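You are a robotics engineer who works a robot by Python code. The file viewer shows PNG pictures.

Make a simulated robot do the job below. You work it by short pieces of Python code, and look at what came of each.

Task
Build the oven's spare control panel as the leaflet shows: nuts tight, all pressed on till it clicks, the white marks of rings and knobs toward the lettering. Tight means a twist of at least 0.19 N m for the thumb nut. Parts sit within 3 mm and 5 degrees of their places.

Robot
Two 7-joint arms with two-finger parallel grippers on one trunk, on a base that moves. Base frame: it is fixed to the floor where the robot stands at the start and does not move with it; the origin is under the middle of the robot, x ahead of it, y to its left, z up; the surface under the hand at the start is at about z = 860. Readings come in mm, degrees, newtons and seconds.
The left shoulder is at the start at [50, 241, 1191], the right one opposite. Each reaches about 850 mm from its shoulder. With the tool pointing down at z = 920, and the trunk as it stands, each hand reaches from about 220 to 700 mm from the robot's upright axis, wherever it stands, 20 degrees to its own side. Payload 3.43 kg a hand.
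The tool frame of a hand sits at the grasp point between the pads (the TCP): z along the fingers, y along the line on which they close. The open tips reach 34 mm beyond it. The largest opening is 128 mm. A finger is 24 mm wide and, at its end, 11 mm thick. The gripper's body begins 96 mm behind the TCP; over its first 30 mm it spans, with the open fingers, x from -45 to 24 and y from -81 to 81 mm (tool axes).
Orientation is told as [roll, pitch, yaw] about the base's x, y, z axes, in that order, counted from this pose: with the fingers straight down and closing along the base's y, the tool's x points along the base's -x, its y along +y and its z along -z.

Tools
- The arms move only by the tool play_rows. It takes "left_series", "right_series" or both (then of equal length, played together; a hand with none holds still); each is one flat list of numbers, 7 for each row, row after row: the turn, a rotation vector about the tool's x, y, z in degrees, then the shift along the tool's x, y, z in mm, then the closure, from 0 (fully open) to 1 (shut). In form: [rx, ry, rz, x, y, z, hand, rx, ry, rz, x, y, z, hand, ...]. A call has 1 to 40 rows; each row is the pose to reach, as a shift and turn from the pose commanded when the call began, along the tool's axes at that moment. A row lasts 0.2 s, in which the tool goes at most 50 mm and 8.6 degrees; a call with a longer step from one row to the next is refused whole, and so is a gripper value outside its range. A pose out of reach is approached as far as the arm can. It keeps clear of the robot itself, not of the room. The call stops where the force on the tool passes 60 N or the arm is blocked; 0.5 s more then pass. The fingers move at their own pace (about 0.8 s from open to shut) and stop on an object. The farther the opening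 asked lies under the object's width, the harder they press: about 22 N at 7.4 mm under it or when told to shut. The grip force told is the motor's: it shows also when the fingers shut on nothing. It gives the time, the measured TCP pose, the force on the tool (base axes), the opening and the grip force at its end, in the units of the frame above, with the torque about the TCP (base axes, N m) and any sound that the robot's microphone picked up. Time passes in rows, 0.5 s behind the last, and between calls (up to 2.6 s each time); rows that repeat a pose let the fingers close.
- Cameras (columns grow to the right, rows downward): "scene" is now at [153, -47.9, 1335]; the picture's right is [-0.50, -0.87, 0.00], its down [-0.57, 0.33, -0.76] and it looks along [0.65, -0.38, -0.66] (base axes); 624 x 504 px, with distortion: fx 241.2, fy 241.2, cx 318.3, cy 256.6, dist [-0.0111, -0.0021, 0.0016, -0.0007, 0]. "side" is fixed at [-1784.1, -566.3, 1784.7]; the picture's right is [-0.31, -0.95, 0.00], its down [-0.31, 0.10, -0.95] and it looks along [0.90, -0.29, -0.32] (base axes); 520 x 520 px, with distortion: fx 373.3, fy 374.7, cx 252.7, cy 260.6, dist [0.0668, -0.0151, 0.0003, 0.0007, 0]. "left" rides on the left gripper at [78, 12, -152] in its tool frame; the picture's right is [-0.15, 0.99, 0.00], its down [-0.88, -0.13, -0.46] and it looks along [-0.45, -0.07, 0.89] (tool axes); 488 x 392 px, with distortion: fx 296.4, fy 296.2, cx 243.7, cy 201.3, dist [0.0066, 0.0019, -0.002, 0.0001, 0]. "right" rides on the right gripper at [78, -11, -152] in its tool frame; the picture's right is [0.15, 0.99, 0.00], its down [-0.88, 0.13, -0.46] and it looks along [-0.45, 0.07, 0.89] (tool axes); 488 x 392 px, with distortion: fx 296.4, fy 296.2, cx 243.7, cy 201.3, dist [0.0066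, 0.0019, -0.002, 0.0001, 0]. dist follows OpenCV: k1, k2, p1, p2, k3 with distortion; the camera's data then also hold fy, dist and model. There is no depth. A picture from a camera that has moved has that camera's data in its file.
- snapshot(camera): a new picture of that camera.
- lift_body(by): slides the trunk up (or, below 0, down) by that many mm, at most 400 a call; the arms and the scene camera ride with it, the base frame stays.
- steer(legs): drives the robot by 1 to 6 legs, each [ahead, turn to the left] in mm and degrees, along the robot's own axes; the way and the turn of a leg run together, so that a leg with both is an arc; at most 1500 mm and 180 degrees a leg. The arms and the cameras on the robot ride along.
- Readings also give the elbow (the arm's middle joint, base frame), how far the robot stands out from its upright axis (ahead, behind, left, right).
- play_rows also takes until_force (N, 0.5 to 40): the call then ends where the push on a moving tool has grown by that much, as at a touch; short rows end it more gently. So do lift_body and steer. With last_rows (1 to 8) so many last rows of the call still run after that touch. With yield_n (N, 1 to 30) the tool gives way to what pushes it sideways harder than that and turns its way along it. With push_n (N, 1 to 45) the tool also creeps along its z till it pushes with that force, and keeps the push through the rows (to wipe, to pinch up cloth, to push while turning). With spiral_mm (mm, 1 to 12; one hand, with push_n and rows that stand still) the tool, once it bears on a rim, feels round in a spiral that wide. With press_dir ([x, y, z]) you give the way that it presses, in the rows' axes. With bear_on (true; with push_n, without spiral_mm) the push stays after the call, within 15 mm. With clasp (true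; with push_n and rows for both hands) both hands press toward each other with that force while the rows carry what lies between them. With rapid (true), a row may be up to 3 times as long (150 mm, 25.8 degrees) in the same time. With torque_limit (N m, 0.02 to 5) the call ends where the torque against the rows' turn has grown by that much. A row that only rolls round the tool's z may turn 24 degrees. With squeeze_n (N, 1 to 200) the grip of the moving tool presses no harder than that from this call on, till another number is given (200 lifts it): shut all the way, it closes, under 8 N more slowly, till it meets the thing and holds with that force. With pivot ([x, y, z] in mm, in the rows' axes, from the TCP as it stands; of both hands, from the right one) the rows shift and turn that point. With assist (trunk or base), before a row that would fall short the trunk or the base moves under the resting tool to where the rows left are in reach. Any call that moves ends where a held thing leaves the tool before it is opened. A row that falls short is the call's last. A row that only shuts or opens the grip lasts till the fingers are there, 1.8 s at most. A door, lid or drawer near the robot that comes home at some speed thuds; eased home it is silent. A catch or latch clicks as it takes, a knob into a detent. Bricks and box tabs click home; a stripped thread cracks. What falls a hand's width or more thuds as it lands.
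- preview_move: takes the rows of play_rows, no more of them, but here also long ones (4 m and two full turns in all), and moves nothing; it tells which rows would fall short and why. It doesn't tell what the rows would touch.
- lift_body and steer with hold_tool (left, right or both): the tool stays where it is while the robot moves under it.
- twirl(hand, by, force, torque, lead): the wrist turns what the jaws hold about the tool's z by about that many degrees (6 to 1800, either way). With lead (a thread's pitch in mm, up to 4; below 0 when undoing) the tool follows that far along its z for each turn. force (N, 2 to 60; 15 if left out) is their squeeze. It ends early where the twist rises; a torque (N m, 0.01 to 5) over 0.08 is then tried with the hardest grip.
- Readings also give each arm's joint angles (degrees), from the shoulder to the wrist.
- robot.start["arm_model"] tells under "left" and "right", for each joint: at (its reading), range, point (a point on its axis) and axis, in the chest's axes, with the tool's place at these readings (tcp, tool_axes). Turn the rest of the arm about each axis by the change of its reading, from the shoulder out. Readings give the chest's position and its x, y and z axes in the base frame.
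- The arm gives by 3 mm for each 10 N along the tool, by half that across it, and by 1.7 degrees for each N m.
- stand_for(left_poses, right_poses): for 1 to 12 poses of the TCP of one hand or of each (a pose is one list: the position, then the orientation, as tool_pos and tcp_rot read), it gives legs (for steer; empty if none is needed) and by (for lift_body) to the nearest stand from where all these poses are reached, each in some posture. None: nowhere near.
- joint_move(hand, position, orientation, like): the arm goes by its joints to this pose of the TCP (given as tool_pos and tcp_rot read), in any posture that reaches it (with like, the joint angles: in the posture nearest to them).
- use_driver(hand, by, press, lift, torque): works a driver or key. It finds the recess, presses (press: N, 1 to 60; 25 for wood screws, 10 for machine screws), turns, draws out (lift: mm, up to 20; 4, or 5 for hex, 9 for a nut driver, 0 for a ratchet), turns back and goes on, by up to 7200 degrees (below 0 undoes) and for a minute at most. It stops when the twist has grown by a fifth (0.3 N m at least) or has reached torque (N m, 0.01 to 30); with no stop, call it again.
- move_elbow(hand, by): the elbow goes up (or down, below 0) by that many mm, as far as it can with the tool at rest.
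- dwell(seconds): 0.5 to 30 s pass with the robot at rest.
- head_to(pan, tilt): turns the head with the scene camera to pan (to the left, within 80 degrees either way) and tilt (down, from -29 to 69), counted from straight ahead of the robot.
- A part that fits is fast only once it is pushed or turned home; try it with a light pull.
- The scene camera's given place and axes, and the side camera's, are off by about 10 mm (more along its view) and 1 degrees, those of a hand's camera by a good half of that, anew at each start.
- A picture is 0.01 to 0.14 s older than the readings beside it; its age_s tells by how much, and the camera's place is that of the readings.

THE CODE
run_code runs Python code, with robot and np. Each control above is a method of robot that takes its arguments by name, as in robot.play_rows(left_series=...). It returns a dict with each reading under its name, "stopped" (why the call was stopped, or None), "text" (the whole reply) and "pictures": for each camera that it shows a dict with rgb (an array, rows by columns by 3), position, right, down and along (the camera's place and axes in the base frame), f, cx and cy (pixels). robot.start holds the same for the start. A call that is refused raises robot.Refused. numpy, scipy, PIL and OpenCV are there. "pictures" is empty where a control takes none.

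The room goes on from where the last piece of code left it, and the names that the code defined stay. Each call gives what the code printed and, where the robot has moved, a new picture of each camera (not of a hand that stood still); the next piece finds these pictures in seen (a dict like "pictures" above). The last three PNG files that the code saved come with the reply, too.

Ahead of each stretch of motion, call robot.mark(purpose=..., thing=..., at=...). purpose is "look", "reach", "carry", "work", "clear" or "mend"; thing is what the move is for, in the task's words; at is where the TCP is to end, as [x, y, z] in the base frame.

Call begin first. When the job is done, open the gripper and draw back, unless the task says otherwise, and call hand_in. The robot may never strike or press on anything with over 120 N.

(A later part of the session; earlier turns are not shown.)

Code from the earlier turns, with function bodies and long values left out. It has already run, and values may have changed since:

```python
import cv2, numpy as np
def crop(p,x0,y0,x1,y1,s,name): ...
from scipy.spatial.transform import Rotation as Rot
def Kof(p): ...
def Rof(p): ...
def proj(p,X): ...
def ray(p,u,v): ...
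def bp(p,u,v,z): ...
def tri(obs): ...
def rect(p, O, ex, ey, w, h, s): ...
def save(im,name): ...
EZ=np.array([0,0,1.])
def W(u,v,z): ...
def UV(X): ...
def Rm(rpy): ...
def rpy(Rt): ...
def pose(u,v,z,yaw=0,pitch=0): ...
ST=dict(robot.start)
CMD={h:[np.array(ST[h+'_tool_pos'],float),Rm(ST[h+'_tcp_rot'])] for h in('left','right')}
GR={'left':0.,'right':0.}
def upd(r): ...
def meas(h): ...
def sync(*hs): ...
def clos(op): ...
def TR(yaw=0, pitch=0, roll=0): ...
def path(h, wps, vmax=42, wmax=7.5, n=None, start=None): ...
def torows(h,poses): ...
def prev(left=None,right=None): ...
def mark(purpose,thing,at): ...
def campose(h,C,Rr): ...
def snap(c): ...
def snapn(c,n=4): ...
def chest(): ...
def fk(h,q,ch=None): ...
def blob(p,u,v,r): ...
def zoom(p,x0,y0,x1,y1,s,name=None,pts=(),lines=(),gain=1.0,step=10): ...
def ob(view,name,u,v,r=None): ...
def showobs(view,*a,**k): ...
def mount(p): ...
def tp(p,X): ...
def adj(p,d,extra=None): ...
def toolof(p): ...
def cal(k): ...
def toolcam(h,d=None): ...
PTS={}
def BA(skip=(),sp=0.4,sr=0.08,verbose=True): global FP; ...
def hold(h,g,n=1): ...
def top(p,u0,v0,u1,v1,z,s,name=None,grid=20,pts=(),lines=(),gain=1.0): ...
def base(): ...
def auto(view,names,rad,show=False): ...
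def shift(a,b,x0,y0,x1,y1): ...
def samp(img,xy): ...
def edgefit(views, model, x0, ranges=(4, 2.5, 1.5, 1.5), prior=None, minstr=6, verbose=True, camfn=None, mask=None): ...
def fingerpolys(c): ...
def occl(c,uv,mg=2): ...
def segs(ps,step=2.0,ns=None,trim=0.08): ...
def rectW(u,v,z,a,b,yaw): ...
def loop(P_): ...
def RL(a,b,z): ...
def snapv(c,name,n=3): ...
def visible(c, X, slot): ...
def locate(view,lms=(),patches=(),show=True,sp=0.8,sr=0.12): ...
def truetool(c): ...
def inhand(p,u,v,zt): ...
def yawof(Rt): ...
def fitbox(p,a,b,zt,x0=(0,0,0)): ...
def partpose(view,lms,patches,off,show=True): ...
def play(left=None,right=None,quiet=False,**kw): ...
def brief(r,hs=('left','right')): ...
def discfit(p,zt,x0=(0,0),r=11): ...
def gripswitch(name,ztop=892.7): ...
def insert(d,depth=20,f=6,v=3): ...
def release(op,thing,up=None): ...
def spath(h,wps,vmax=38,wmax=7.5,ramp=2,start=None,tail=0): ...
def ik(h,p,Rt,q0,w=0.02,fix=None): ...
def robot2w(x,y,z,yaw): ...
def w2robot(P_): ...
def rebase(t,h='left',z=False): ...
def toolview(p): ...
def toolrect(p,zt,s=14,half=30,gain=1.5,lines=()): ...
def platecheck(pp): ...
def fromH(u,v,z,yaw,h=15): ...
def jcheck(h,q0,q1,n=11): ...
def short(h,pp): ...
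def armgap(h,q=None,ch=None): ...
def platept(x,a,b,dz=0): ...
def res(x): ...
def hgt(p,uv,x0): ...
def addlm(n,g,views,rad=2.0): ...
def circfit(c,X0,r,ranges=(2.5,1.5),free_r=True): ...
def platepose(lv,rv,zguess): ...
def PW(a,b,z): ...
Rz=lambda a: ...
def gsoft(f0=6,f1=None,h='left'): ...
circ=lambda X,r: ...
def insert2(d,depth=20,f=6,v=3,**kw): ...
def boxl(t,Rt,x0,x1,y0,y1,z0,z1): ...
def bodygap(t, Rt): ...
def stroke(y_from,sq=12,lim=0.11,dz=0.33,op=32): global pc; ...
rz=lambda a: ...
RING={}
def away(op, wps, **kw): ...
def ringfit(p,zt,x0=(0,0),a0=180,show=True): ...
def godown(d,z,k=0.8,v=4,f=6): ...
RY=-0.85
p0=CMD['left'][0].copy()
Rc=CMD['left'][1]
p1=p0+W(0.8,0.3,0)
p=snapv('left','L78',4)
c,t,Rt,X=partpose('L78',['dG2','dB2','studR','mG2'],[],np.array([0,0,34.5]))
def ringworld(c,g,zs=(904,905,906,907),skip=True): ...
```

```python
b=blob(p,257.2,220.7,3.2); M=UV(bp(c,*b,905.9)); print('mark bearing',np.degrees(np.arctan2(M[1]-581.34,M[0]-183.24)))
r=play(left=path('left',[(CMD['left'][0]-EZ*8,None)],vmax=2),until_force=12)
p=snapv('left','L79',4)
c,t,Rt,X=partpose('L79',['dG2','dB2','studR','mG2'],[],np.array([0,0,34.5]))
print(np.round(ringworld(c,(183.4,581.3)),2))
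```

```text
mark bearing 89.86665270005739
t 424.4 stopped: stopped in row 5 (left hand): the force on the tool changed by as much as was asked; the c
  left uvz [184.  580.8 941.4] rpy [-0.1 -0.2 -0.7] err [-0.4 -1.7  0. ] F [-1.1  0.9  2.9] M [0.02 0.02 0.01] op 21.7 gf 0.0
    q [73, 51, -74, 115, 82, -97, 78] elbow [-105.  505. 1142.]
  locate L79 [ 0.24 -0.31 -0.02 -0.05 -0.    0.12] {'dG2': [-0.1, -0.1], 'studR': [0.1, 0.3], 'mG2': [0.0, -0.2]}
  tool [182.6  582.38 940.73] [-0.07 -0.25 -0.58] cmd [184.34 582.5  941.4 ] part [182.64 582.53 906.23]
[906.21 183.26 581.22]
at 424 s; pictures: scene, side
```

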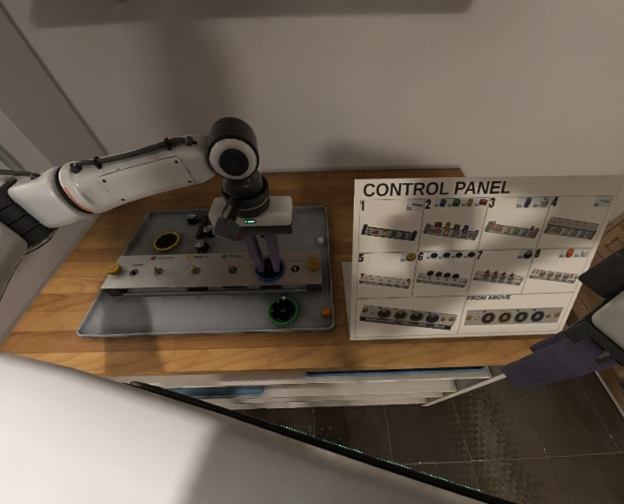

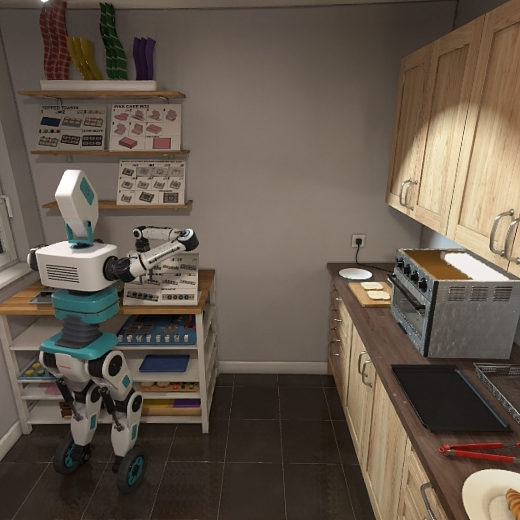

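```python
x=circfit(c,W(211.8,497.8,871),27); q=UV(PTS['mG2']); print(np.round(x,2),np.degrees(np.arctan2(q[1]-x[1],q[0]-x[0])))
addlm('mB2',bp(c,*blob(p,257.2,221,3.2),906),['L79','L78'],2.8)
Rg=TR(-0.5); tgt=W(x[0]+0.8,x[1],912)
p0=CMD['left'][0].copy()
pp=spath('left',[(p0+EZ*14,Rg,clos(26)),(W(196,545,960),Rg,clos(60)),(W(211,503,940),Rg,clos(76)),(tgt+EZ*8,Rg,clos(76)),(tgt,Rg,clos(76))],vmax=26,tail=1)
print(short('left',pp),[min(bodygap(a,b)) for a,b,g in pp]); print([np.round(UV(a)).astype(int).tolist() for a,b,g in pp])
mark('reach','green ring',tgt-EZ*11)
r=play(left=pp,squeeze_n=6)
def ringz(p,z0,x0=(0,0)):
    # height of the ring's top in the tool frame, from the size of its 54 mm face
    zt=z0
    for k in range(2):
        x=discfit(p,zt,x0,27); zt=(zt+152)*27.0/x[2]-152; x0=x[:2]
    return zt,x0
p=snapv('left','L80',4); zt,x0=ringz(p,41); x,ang=ringfit(p,zt,x0); print(zt)
c=locate('L80',['mG2','mB2','studR']); t,Rt=truetool(c); print(np.round(UV(t),2),np.round(UV(Rt@np.array([x[0],x[1],0])),2))
```

```text
[211.7  497.49  27.  ] 89.32953854933626
mB2 [[183.36, 610.67], [183.32, 610.58]]
(9, 'every row is in reach') [97, 95, 88, 81, 74, 69, 68, 68, 68]
[[184, 582, 949], [186, 576, 958], [193, 555, 960], [200, 535, 959], [206, 516, 951], [212, 501, 936], [212, 498, 922], [212, 497, 915], [212, 497, 912]]
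t 426.4 stopped: None
  left uvz [211.5 495.7 911.8] rpy [ 0.   0.  -0.1] err [-1.  -1.8 -0.2] F [ 1.   0.6 -0.3] M [-0.02 -0.03 -0.02] op 76.1 gf 0.1
    q [68, 46, -77, 128, 76, -97, 96] elbow [ -86.  511. 1118.]
  edgefit n 46 of 48 med 0.05 inl 0.96
  edgefit n 46 of 48 med 0.05 inl 0.96
  edgefit n 46 of 48 med 0.05 inl 0.96
  ring [-0.65 -0.48 27.  ] mark [-29.5   -1.02] r 28.9 ang 181.07
39.55121017926251
  locate L80 [ 0.76 -0.75  0.01 -0.06 -0.06  0.01] {'mG2': [0.1, -0.1]}
[211.13 496.14 911.38] [0.48 0.65 0.  ]
at 426 s; pictures: scene, left, side
```

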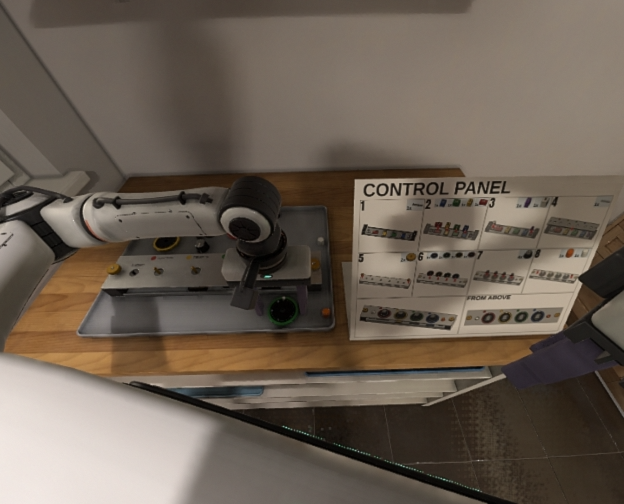

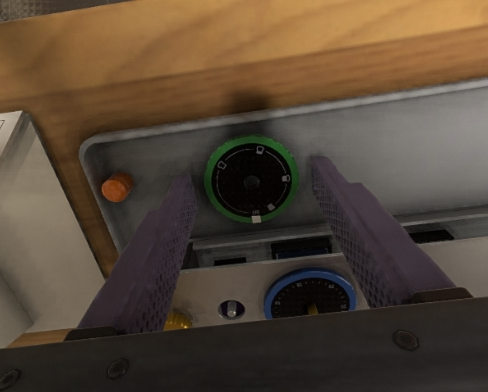

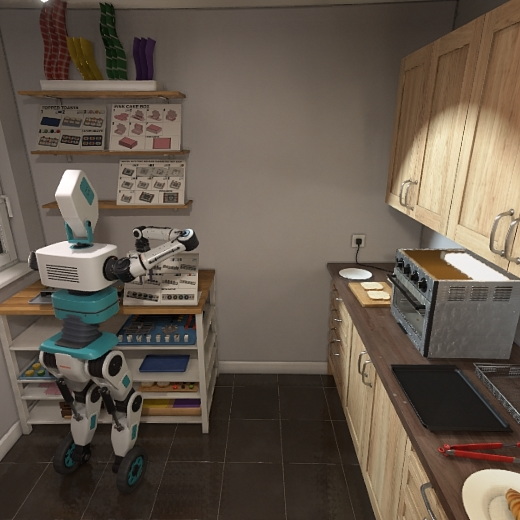

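```python
r=godown((0.48,0.65),CMD['left'][0][2]-9.9,0.7,v=3)
p=snapv('left','L81',3); zt,x0=ringz(p,30); print('zt',zt,x0)
if abs(zt-29.9)<0.9:
    gsoft(6)
    p=snapv('left','L82',4); zt,x0=ringz(p,30); x,ang=ringfit(p,zt,x0); print(zt)
    zoom(p,180,120,330,250,6,name='z.png',gain=1.6)
```

```text
edgefit n 47 of 48 med 0.05 inl 0.96
  edgefit n 47 of 48 med 0.05 inl 0.96
zt 29.99669264536223 [-0.6194719  -0.55374877]
opening 63.5 grip 5.7
  edgefit n 46 of 48 med 0.04 inl 0.96
  edgefit n 46 of 48 med 0.04 inl 0.96
  edgefit n 46 of 48 med 0.04 inl 0.96
  ring [-0.65  0.1  27.  ] mark [-29.56  -0.4 ] r 28.9 ang 181.0
29.988204180542624
at 429 s; pictures: scene, left, side, z.png
```

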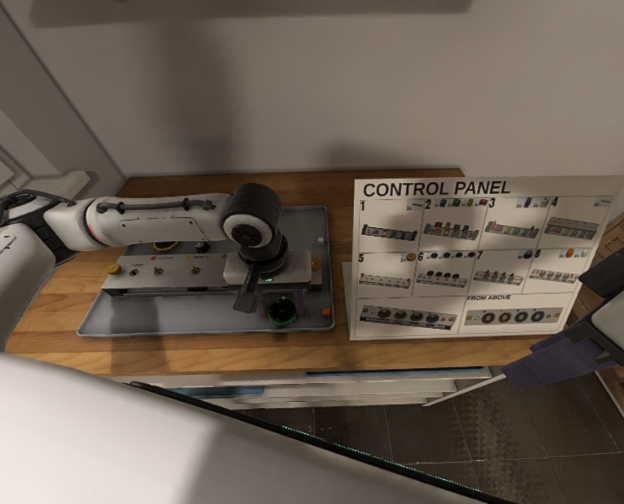

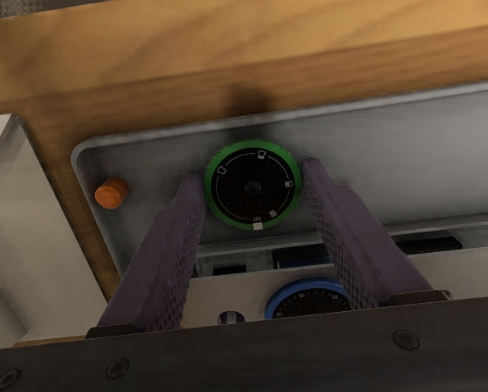

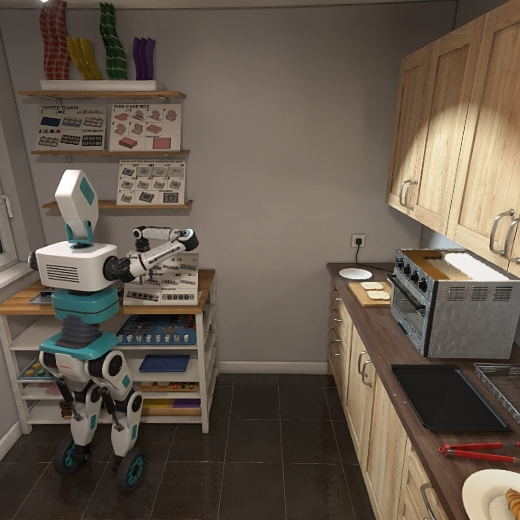

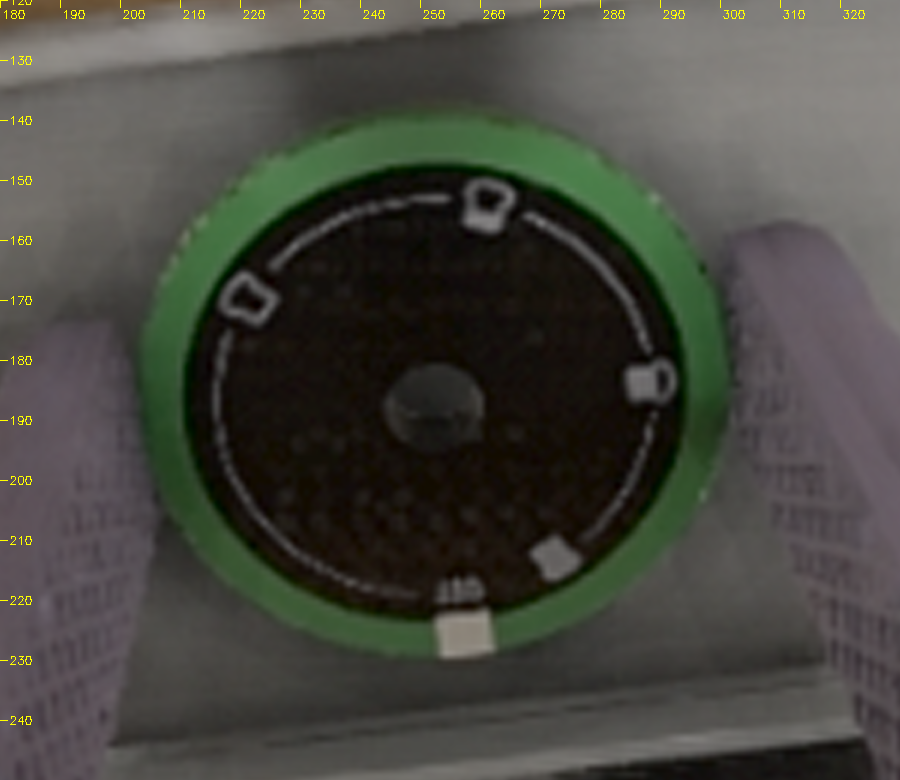

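```python
HOLE={'blue':W(183.25,581.3,900.5),'green':W(101.2,582.4,900.5),'yellow':W(19.25,583.6,900.5),'red':W(-62.75,584.8,900.5)}
OFF=np.array([x[0],x[1],38.2]); Rp=TR(-0.2)
tgt=HOLE['green']-Rp@OFF+EZ*22.5
p0=CMD['left'][0].copy()
pp=spath('left',[(p0+EZ*35,Rp,1.0),(W(200,506,964),Rp,1.0),(W(150,545,978),Rp,1.0),(W(107,577,974),Rp,1.0),(tgt+EZ*5,Rp,1.0),(tgt,Rp,1.0)],vmax=26,tail=1)
print(short('left',pp)); print([np.round(UV(a)).astype(int).tolist() for a,b,g in pp])
mark('carry','green ring',tgt-EZ*25)
r=play(left=pp,squeeze_n=9)
p=snapv('left','L83',4); zt,x0=ringz(p,30,x[:2]); x,ang=ringfit(p,zt,x0); print(zt)
c,t,Rt,X=partpose('L83',['dB2','dY2','mB2','lpin','studR'],[],np.array([x[0],x[1],zt+8.2]))
print(np.round(UV(HOLE['green']-X),2))
print('blue',np.round(ringworld(c,(183.3,581.3)),2),'hY',np.round(circfit(c,HOLE['yellow'],10),2))
```

```text
(11, 'every row is in reach')
[[213, 498, 910], [213, 498, 927], [209, 500, 951], [194, 510, 967], [176, 525, 974], [156, 540, 978], [137, 555, 978], [117, 570, 976], [104, 579, 972], [101, 582, 965], [101, 582, 961]]
t 431.8 stopped: None
  left uvz [102.4 579.6 960.3] rpy [0.4 0.1 0.6] err [ 1.1 -2.1 -0.9] F [ 0.3 -0.6 -0.6] M [0.02 0.01 0.03] op 63.4 gf 8.5
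    q [72, 66, -69, 120, 86, -98, 70] elbow [-168.  457. 1159.]
  edgefit n 46 of 48 med 0.04 inl 0.96
  edgefit n 46 of 48 med 0.04 inl 0.96
  edgefit n 46 of 48 med 0.04 inl 0.96
  ring [-0.64  0.11 27.  ] mark [-29.51  -0.38] r 28.9 ang 180.96
29.989902972676845
  locate L83 [-0.83  0.19  1.15  0.   -0.02 -0.02] {'dY2': [-0.0, -0.1], 'lpin': [-0.8, 1.3], 'studR': [0.6, -1.0]}
  tool [101.66 582.18 958.6 ] [ 0.35 -0.08  0.53] cmd [101.3  581.75 961.2 ] part [101.31 582.87 920.41]
[ -0.11  -0.47 -19.91]
blue [905.97 184.01 581.98] hY [ 20.11 584.2    9.81]
at 432 s; pictures: scene, left, side
```

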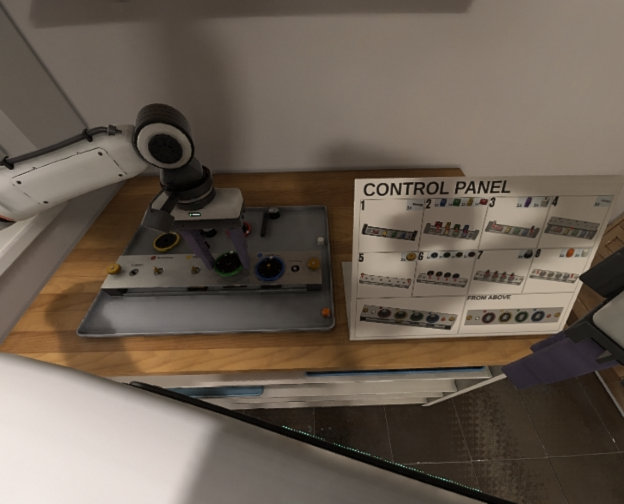

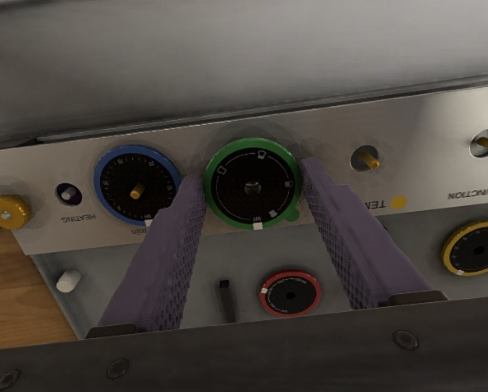

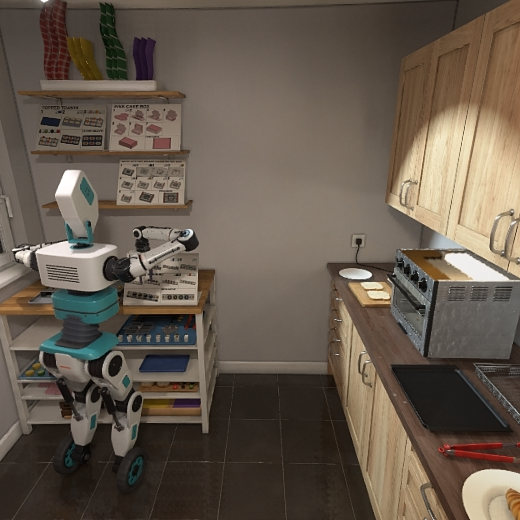

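```python
mark('work','green ring',CMD['left'][0]-EZ*24)
r=insert2((0.65,0.2),depth=30,f=11,v=2.5,squeeze_n=16)
p=snapv('left','L84',4); zt,x0=ringz(p,30,x[:2]); x,ang=ringfit(p,zt,x0); print(zt)
c,t,Rt,X=partpose('L84',['dG2','dY2','mB2'],[],np.array([x[0],x[1],zt]))
print('blue',np.round(ringworld(c,(183.3,581.3)),2),'hY',np.round(circfit(c,HOLE['yellow'],10),2))
```

```text
t 435.1 stopped: stopped in row 14 (left hand): the force on the tool changed by as much as was asked; the 
  left uvz [100.2 579.5 938.2] rpy [0.4 0.1 0.6] err [-1.7 -2.5  0. ] F [ 0.3 -1.4 -0.3] M [-0.    0.03  0.01] op 63.6 gf 12.8
    q [69, 66, -70, 120, 83, -95, 70] elbow [-169.  453. 1150.]
  edgefit n 48 of 48 med 0.35 inl 0.79
  edgefit n 48 of 48 med 0.35 inl 0.79
  edgefit n 48 of 48 med 0.35 inl 0.79
  ring [-1.2  -0.11 26.98] mark [-30.44  -0.49] r 29.2 ang 180.74
30.11049025551955
  locate L84 [ 0.97 -0.1   1.53 -0.01 -0.   -0.01] {'dG2': [0.7, -0.1], 'dY2': [-0.5, 0.1]}
  tool [ 99.84 582.   937.11] [0.31 0.09 0.44] cmd [101.95 581.95 938.2 ] part [ 99.77 583.14 907.  ]
blue [905.05 182.96 582.22] hY [ 19.51 584.34   9.82]
at 435 s; pictures: scene, left, side
```

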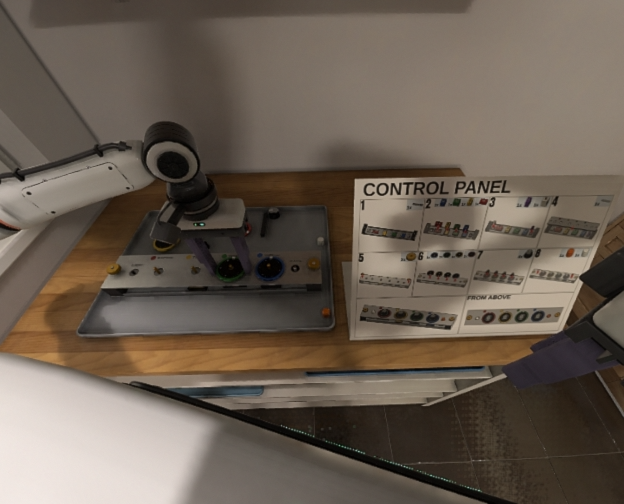

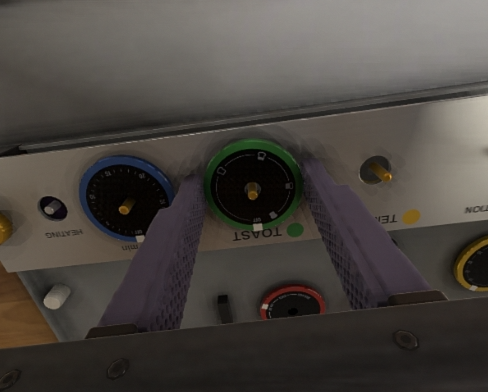

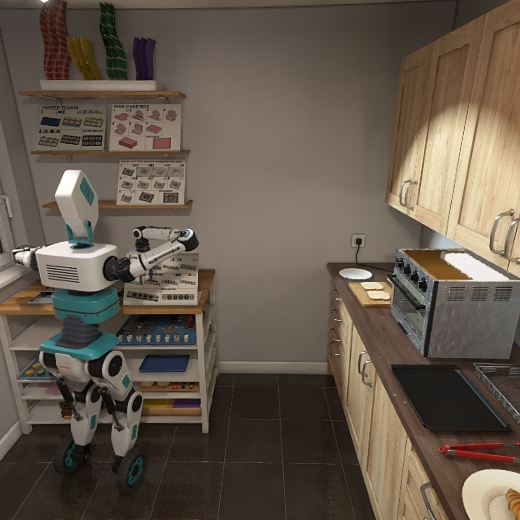

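```python
def ringpose(c,X0,r=27.0):
    th=np.linspace(0,2*np.pi,60,endpoint=False); q=UV(X0)
    def mdl(x,vi):
        Rr=Rot.from_rotvec(W(x[3],x[4],0),degrees=True).as_matrix()
        return np.array([W(*x[:3])+Rr@W(r*np.cos(a),r*np.sin(a),0) for a in th]),np.array([Rr@W(-np.sin(a),np.cos(a),0) for a in th])
    return edgefit([c],mdl,[q[0],q[1],q[2],0,0],ranges=(3,2,1.5),prior=lambda x:[x[3]*0.005,x[4]*0.005])
print(np.round(ringpose(c,X),2)); print(np.round(ringpose(c,W(183,582,905.5)),2))
zoom(p,170,120,340,260,6,name='z.png',gain=1.8)
```

```text
edgefit n 58 of 60 med 0.06 inl 0.95
[ 99.71 582.38 909.29  -1.54   3.52]
  edgefit n 42 of 60 med 0.03 inl 1.0
[ 1.8298e+02  5.8223e+02  9.0506e+02 -1.0000e-02 -2.0000e-02]
at 435 s; pictures: z.png
```

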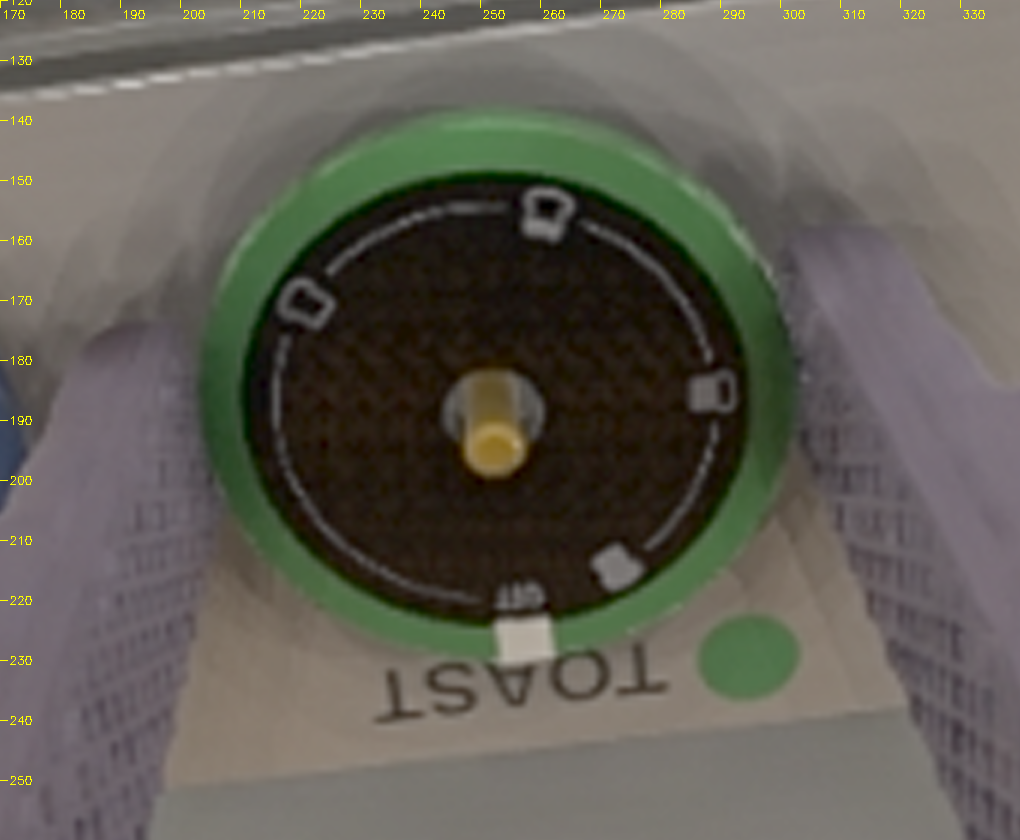

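```python
mark('mend','green ring',CMD['left'][0]+W(1.5,0.9,0))
p0=CMD['left'][0].copy(); Rc=CMD['left'][1]; p1=p0+W(1.6,0.8,0.2)
r=play(left=[(p0+W(0.8,0.4,0.4),Rc,1.0),(p1,Rc,1.0),(p1-EZ*1.0,Rc,1.0),(p1-EZ*1.0,Rc,1.0),(p1-EZ*1.0,Rc,clos(69.5))])
p=snapv('left','L85',4)
c,t,Rt,X=partpose('L85',['dG2','dY2','mB2'],[],np.array([0,0,34.5]))
g=ringpose(c,W(101.2,583,907)); print('green',np.round(g,2)); print('blue',np.round(ringpose(c,W(183,582,905.5)),2),'hY',np.round(circfit(c,HOLE['yellow'],10),2))
```

```text
t 436.5 stopped: None
  left uvz [103.4 580.2 937.9] rpy [0.4 0.  0.6] err [-0.2 -2.6  0.5] F [ 0.  -0.1  0.1] M [0. 0. 0.] op 69.3 gf 0.0
    q [69, 65, -70, 119, 83, -95, 70] elbow [-169.  456. 1150.]
  > left_mean force: [0.0, 0.1, -0.22]
  locate L85 [ 0.32  0.84  1.35  0.05  0.03 -0.11] {'dG2': [0.5, -0.4], 'dY2': [-0.4, 0.5]}
  tool [101.85 582.76 935.85] [0.31 0.05 0.37] cmd [103.55 582.75 937.4 ] part [101.66 582.73 901.35]
  edgefit n 56 of 60 med 0.05 inl 0.96
green [ 1.0072e+02  5.8290e+02  9.0609e+02 -2.3000e-01 -9.0000e-02]
  edgefit n 40 of 60 med 0.04 inl 1.0
blue [ 1.8283e+02  5.8176e+02  9.0508e+02 -4.0000e-02  2.0000e-02] hY [ 19.48 584.06   9.86]
at 437 s; pictures: scene, left, side
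```

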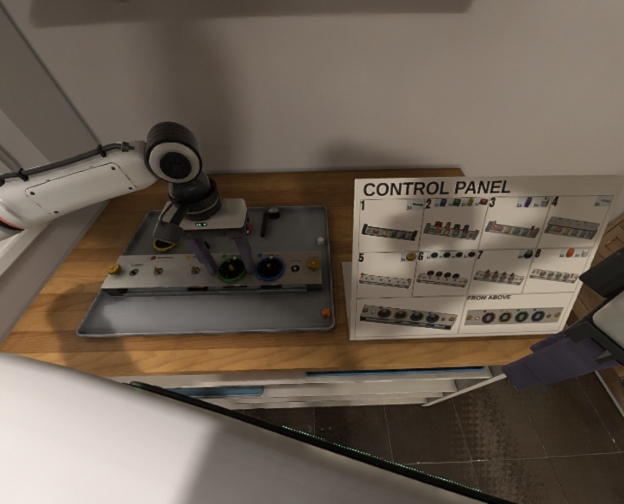

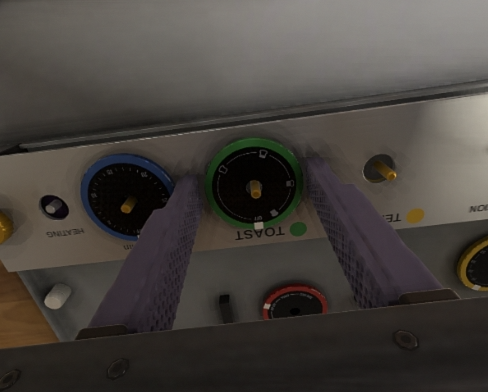

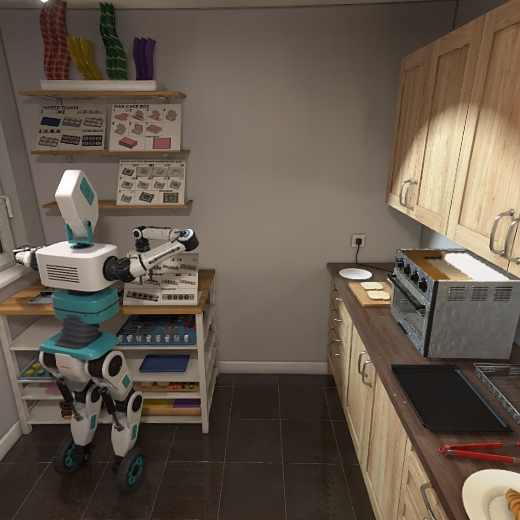

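```python
def markbearing(c,g,b0=89.15):
    M0=W(g[0]+29.2*np.cos(np.radians(b0)),g[1]+29.2*np.sin(np.radians(b0)),g[2]); uv=proj(c,M0)[0]
    im=c['rgb'].astype(float); w=im.min(2); yy,xx=np.mgrid[:im.shape[0],:im.shape[1]]; m=np.hypot(xx-uv[0],yy-uv[1])<7
    lo=np.percentile(w[m],50); hi=np.percentile(w[m],97); ww=np.clip((w-lo-(hi-lo)*0.45)/((hi-lo)*0.35),0,1)*m
    M=UV(bp(c,(ww*xx).sum()/ww.sum(),(ww*yy).sum()/ww.sum(),g[2])); return round(float(np.degrees(np.arctan2(M[1]-g[1],M[0]-g[0]))),1)
mb=markbearing(c,g); print('mark',mb)
def toppress(thing,d=(0,0),f=10):
    p0=CMD['left'][0].copy(); Rc=CMD['left'][1]; p1=p0+W(d[0],d[1],0)+EZ*9; g0=GR['left']
    mark('work',thing,p1-EZ*5)
    play(left=[((p0+p1)/2,Rc,g0),(p1,Rc,g0),(p1,Rc,clos(22))],quiet=True)
    return play(left=path('left',[(p1-EZ*13,None)],vmax=2),until_force=f)
if abs(mb-89.15)<2.5:
    r=toppress('green ring',(-0.7,0))
    p=snapv('left','L86',4)
    c,t,Rt,X=partpose('L86',['dG2','dY2','mB2'],[],np.array([0,0,34.5]))
    g=ringpose(c,W(101,583,905.5)); print('green',np.round(g,2),markbearing(c,g)); print('blue',np.round(ringpose(c,W(183,582,905.5)),2))
```

```text
mark 89.4
t 441.2 stopped: stopped in row 8 (left hand): the force on the tool changed by as much as was asked; the c
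  left uvz [101.6 582.1 941.7] rpy [ 0.1 -0.2  0.5] err [-1.2 -0.6  0. ] F [-0.3 -0.2  1. ] M [ 0.02 -0.07  0.  ] op 21.8 gf 0.1
    q [69, 66, -70, 119, 83, -95, 69] elbow [-169.  456. 1154.]
  > heard: snap
  locate L86 [-0.39 -0.74  1.76 -0.06  0.05 -0.05] {'dY2': [-0.2, 0.1], 'mB2': [0.1, -0.2]}
  tool [101.58 583.34 940.12] [-0.04 -0.23  0.41] cmd [102.85 582.75 941.7 ] part [101.6  583.48 905.62]
  edgefit n 29 of 60 med 0.1 inl 0.9
green [101.84 582.85 905.5   -1.43  -4.01] 89.9
  edgefit n 60 of 60 med 0.05 inl 0.95
blue [ 1.8337e+02  5.8175e+02  9.0553e+02 -8.0000e-02 -2.4000e-01]
at 441 s; pictures: scene, left, side
```

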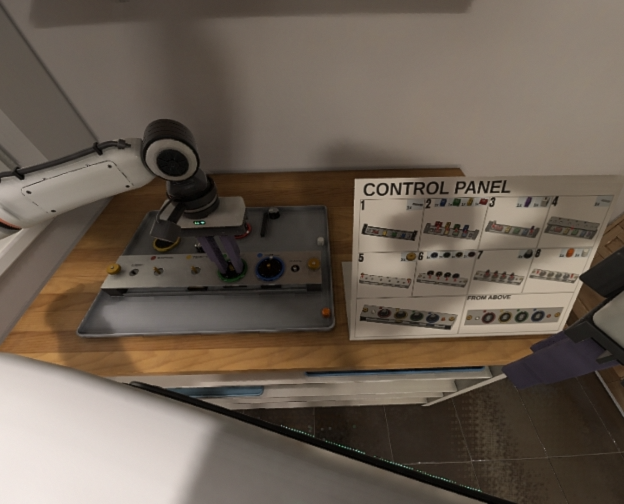

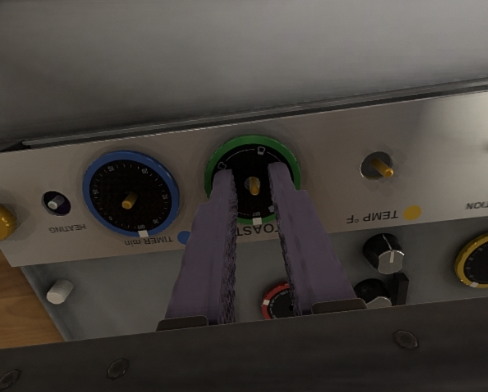

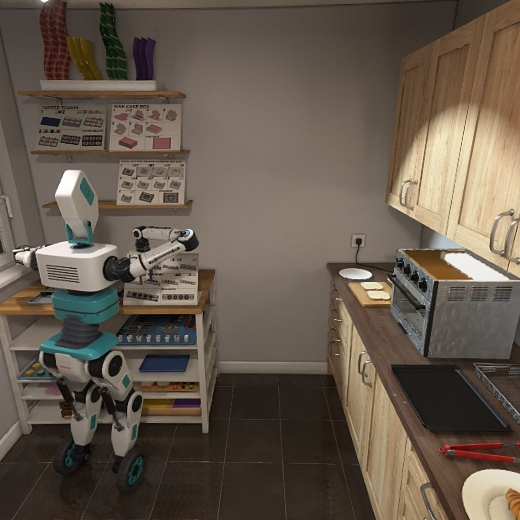

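```python
addlm('mG3',W(101.6,612,905.5),['L86','L85'],2.8)
def elbowat(tg,Rr):
    q,e=ik('left',tg,Rr,ST['left_joint angles']); return np.round(q).astype(int).tolist(),round(e,1),np.round(UV(fk('left',q)[2][3])).tolist()
yw=RING['yellow'][2]-90; Rg=TR(yw); tgt=W(RING['yellow'][0],RING['yellow'][1],911.5)
print(elbowat(tgt,Rg),elbowat(HOLE['red']+EZ*36,TR(0)),elbowat(HOLE['yellow']+EZ*36,TR(0)))
p0=CMD['left'][0].copy(); Rc=CMD['left'][1]
pp=spath('left',[(p0+EZ*20,Rc,clos(24)),(W(60,612,972),TR(-4),clos(50)),(W(-60,682,962),TR(-20),clos(76)),(W(-101,704,932),Rg,clos(76)),(tgt+EZ*7,Rg,clos(76)),(tgt,Rg,clos(76))],vmax=34,tail=1)
s_=short('left',pp); print(s_); print([np.round(UV(a)).astype(int).tolist() for a,b,g in pp])
if 'every row' in s_[1]:
    mark('reach','yellow ring',tgt-EZ*11)
    r=play(left=pp,squeeze_n=6)
    p=snapv('left','L87',4); zt,x0=ringz(p,41); x,ang=ringfit(p,zt,x0); print(zt)
    c=locate('L87',['mY','dR2','dY2']); t,Rt=truetool(c); d=UV(Rt@np.array([x[0],x[1],0])); print(np.round(UV(t),2),np.round(d,2))
```

```text
mG3 [[101.85, 612.17], [101.1, 612.27]]
([67, 74, -70, 80, 84, -87, -4], np.float64(0.0), [-199.0, 421.0, 1163.0]) ([67, 92, -72, 115, 88, -85, 40], np.float64(0.0), [-241.0, 344.0, 1198.0]) ([67, 80, -70, 119, 86, -90, 55], np.float64(0.0), [-216.0, 397.0, 1175.0])
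(12, 'every row is in reach')
[[103, 583, 952], [95, 588, 967], [69, 606, 972], [42, 623, 972], [14, 640, 971], [-13, 656, 968], [-41, 671, 965], [-68, 686, 960], [-92, 699, 943], [-103, 705, 927], [-105, 706, 916], [-105, 706, 912]]
t 443.8 stopped: None
  left uvz [-105.9  704.9  911.3] rpy [  0.2   0.3 -25.7] err [-0.8 -1.5 -0.2] F [0.3 0.2 0.4] M [ 0.03 -0.01 -0.02] op 76.0 gf 0.1
    q [68, 75, -71, 81, 84, -87, -4] elbow [-201.  419. 1162.]
  edgefit n 48 of 48 med 0.04 inl 0.96
  edgefit n 48 of 48 med 0.04 inl 0.96
  edgefit n 48 of 48 med 0.04 inl 0.96
  ring [-0.87 -0.76 27.  ] mark [-29.85  -1.53] r 29.0 ang 181.52
39.123820140580335
  locate L87 [-0.58  1.74  1.21  0.05  0.03  0.14] {'mY': [-0.2, -0.2], 'dR2': [0.0, 0.0], 'dY2': [0.1, 0.3]}
[-106.65  706.14  909.81] [ 1.06  0.46 -0.01]
at 444 s; pictures: scene, left, side
```

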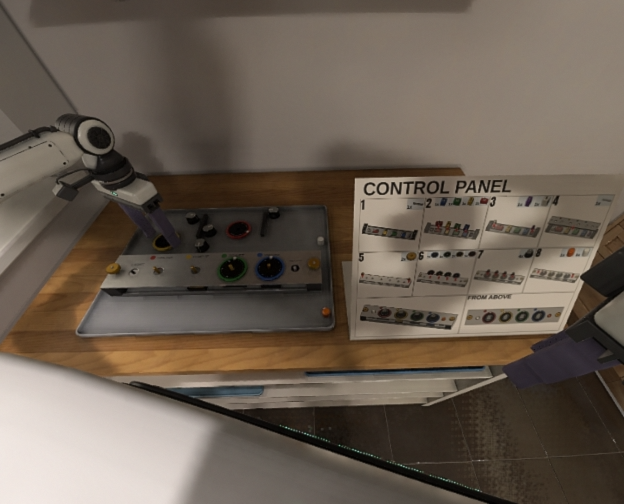

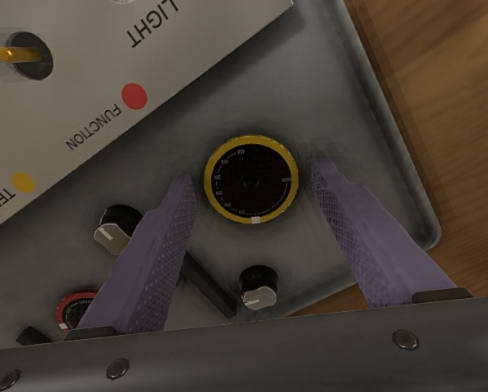

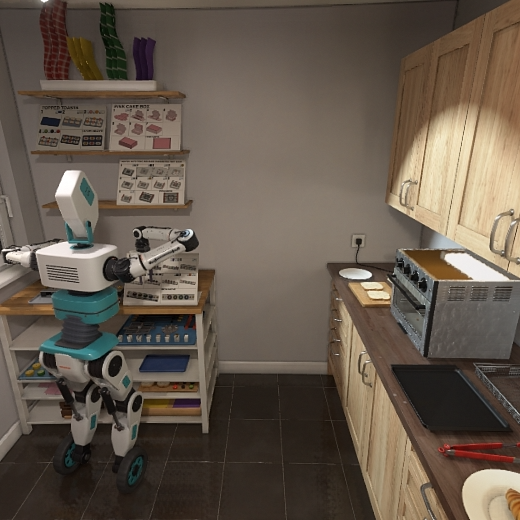

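```python
r=godown(d,CMD['left'][0][2]-(zt-30.0),0.75,v=3)
p=snapv('left','L88',3); zt,x0=ringz(p,30); print('zt',zt,x0)
if abs(zt-29.9)<1.0:
    gsoft(6)
    p=snapv('left','L89',4); zt,x0=ringz(p,30); x,ang=ringfit(p,zt,x0); print(zt)
```

```text
edgefit n 48 of 48 med 0.04 inl 0.96
  edgefit n 48 of 48 med 0.04 inl 0.96
zt 29.667375658892354 [-1.89440927 -0.57733825]
opening 63.5 grip 5.4
  edgefit n 48 of 48 med 0.03 inl 0.96
  edgefit n 48 of 48 med 0.03 inl 0.96
  edgefit n 48 of 48 med 0.03 inl 0.96
  ring [-1.84  0.1  27.  ] mark [-30.83  -0.67] r 29.0 ang 181.53
29.522826637775978
at 447 s; pictures: scene, left, side
```

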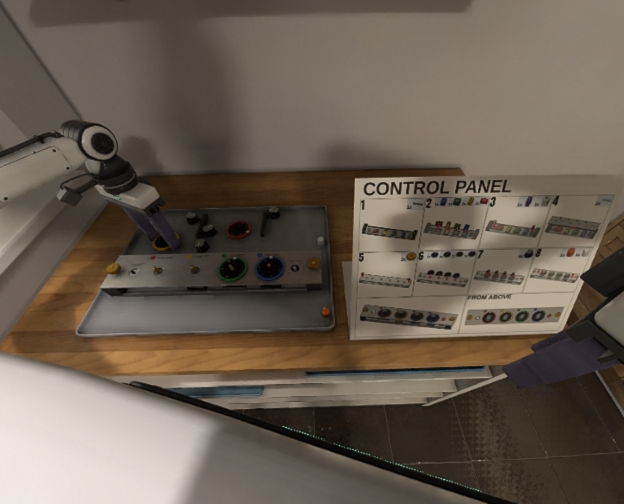

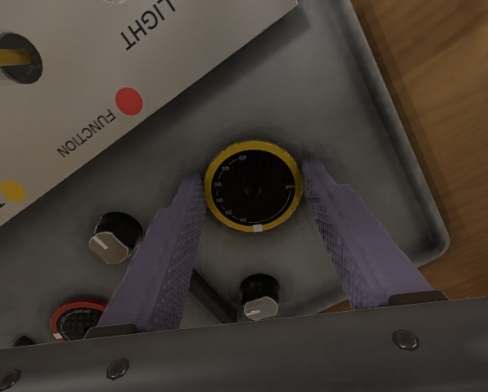

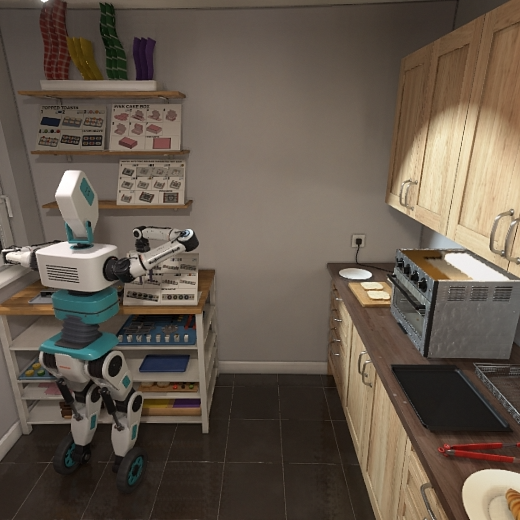

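```python
OFF=np.array([x[0],x[1],zt+8.2]); Rp=TR(0.1)
tgt=HOLE['yellow']-Rp@OFF+EZ*23+W(0.5,0.5,0)
p0=CMD['left'][0].copy()
pp=spath('left',[(p0+EZ*35,Rg,1.0),(W(-95,696,966),TR(-22),1.0),(W(-45,645,980),TR(-11),1.0),(W(10,591,976),Rp,1.0),(tgt+EZ*5,Rp,1.0),(tgt,Rp,1.0)],vmax=28,tail=1)
print(short('left',pp)); print([np.round(UV(a)).astype(int).tolist() for a,b,g in pp])
mark('carry','yellow ring',tgt-EZ*25)
r=play(left=pp,squeeze_n=9)
ER=W(np.cos(np.radians(RY)),np.sin(np.radians(RY)),0)
def yellowcheck(name):
    global c,x,zt,ang,p
    p=snapv('left',name,4); zt,x0=ringz(p,zt,x[:2]); x,ang=ringfit(p,zt,x0)
    c,t,Rt,X=partpose(name,['dR2','mG3','mB2','dY2'],[],np.array([x[0],x[1],zt]))
    g=ringworld(c,(101.3,582.7)); h=circfit(c,HOLE['red'],10); print('green',np.round(g,2),'hR',np.round(h,2))
    T=(W(g[1],g[2],g[0])+W(h[0],h[1],g[0]))/2; d=UV(T-X); print('zt',round(zt,2),'need',np.round(d,2),'mark',round(rpy(Rt)[2]+19.5+270-ang,1)); return d
d=yellowcheck('L90')
```

```text
(12, 'every row is in reach')
[[-104, 707, 911], [-104, 707, 929], [-101, 703, 954], [-88, 689, 971], [-70, 670, 977], [-52, 652, 980], [-33, 633, 980], [-15, 615, 979], [4, 596, 977], [16, 585, 972], [20, 582, 965], [20, 582, 961]]
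t 449.6 stopped: None
  left uvz [ 19.9 580.5 961.7] rpy [0.1 0.2 0.5] err [ 0.  -1.7  0.5] F [ 0.  -0.4  0.3] M [0.01 0.   0.  ] op 63.4 gf 8.0
    q [68, 80, -66, 120, 88, -94, 57] elbow [-214.  396. 1174.]
  edgefit n 48 of 48 med 0.05 inl 0.96
  edgefit n 48 of 48 med 0.05 inl 0.96
  edgefit n 48 of 48 med 0.05 inl 0.96
  ring [-1.89  0.09 27.  ] mark [-30.89  -0.64] r 29.0 ang 181.44
  locate L90 [ 0.56 -0.07  1.14 -0.   -0.01 -0.11] {'dR2': [-0.5, -0.4], 'mB2': [-0.0, -0.4], 'dY2': [0.6, 1.0]}
  tool [ 19.58 581.87 959.68] [0.06 0.05 0.57] cmd [ 19.85 582.26 961.22] part [ 19.44 583.73 930.08]
green [906.02 101.02 582.81] hR [-63.22 585.39   9.78]
zt 29.61 need [ -0.54   0.37 -24.05] mark 89.1
at 450 s; pictures: scene, left, side
```

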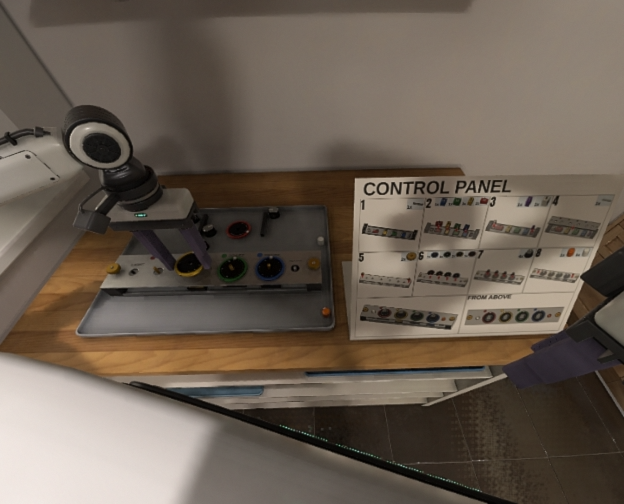

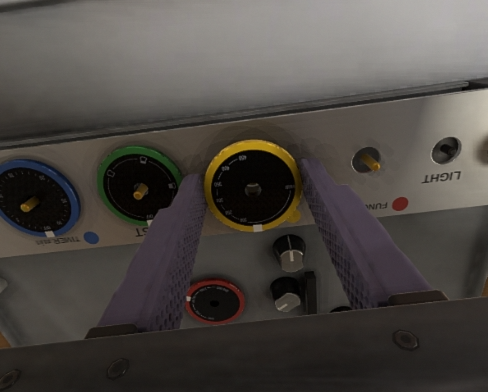

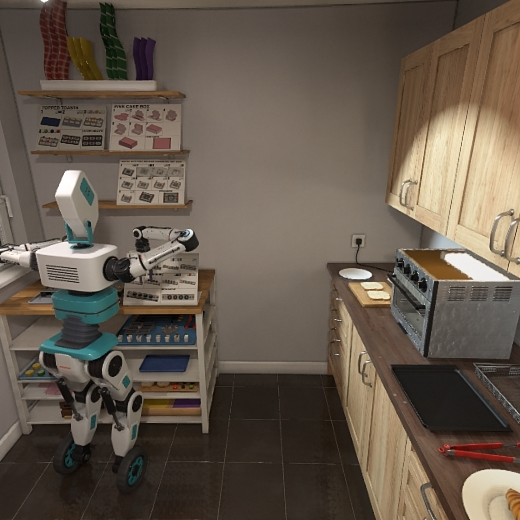

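```python
r=insert2((d[0]*0.6,d[1]*0.8),depth=18.2,f=5,v=3)
d=yellowcheck('L91')
```

```text
t 451.5 stopped: None
  left uvz [ 18.4 581.5 943.2] rpy [0.1 0.2 0.5] err [-1.1 -1.   0.2] F [ 0.   0.2 -0.2] M [-0.01  0.02  0.03] op 63.4 gf 8.3
    q [66, 80, -67, 120, 86, -92, 56] elbow [-218.  393. 1176.]
  edgefit n 48 of 48 med 0.05 inl 0.96
  edgefit n 48 of 48 med 0.05 inl 0.96
  edgefit n 48 of 48 med 0.05 inl 0.96
  ring [-1.89  0.09 27.  ] mark [-30.89  -0.64] r 29.0 ang 181.44
  locate L91 [-0.97  0.21  0.62  0.01  0.02 -0.03] {'dR2': [0.1, -0.1], 'mB2': [0.1, -0.1], 'dY2': [-0.4, 0.3]}
  tool [ 17.71 582.37 941.9 ] [0.07 0.09 0.57] cmd [ 19.53 582.56 943.02] part [ 17.57 584.21 912.3 ]
green [905.68 101.34 582.7 ] hR [-62.92 585.14   9.86]
zt 29.6 need [ 1.64 -0.29 -6.62] mark 89.1
at 451 s; pictures: scene, left, side
```

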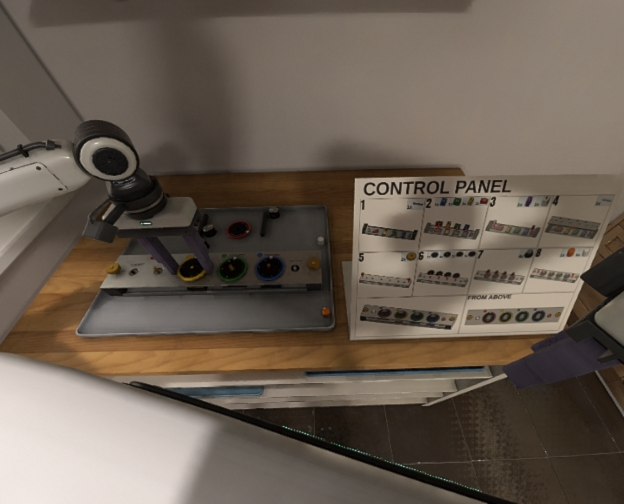

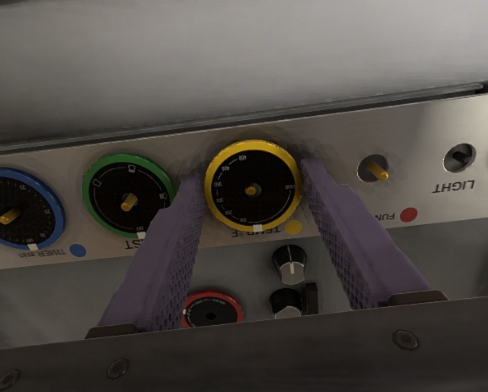

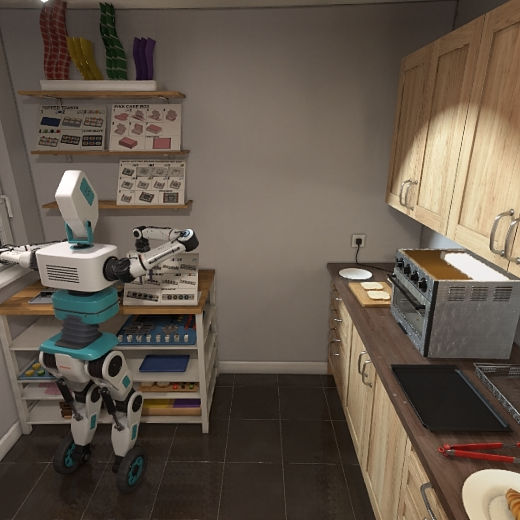

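```python
mark('work','yellow ring',CMD['left'][0]-EZ*7)
r=insert2((d[0]*0.95,d[1]*0.9),depth=13,f=11,v=1.3,squeeze_n=200)
d=yellowcheck('L92'); print(np.round(ringpose(c,W(19.2,584,906)),2))
```

```text
t 454.3 stopped: stopped in row 12 (left hand): the force on the tool changed by as much as was asked; the 
  left uvz [ 19.4 579.7 937.9] rpy [0.1 0.1 0.5] err [-1.7 -2.6  0.6] F [ 0.2 -0.2  1.3] M [ 0.03 -0.02  0.01] op 63.1 gf 21.1
    q [65, 80, -67, 120, 86, -91, 56] elbow [-216.  396. 1172.]
  edgefit n 48 of 48 med 0.04 inl 0.96
  edgefit n 48 of 48 med 0.04 inl 0.96
  edgefit n 48 of 48 med 0.04 inl 0.96
  ring [-1.98  0.08 27.  ] mark [-31.01  -0.66] r 29.0 ang 181.45
  locate L92 [-0.26  0.47  1.16  0.02 -0.04 -0.12] {'dR2': [0.0, -0.0], 'mB2': [0.1, -0.2], 'dY2': [-0.2, 0.3]}
  tool [ 19.6  581.43 936.06] [ 0.04 -0.13  0.57] cmd [ 21.09 582.3  937.3 ] part [ 19.48 583.48 906.26]
green [905.78 101.32 582.59] hR [-62.84 584.98   9.82]
zt 29.81 need [-0.24  0.3  -0.48] mark 89.1
  edgefit n 60 of 60 med 0.05 inl 0.97
[ 1.9470e+01  5.8341e+02  9.0642e+02 -1.2000e-01 -1.0000e-02]
at 454 s; pictures: scene, left, side
```

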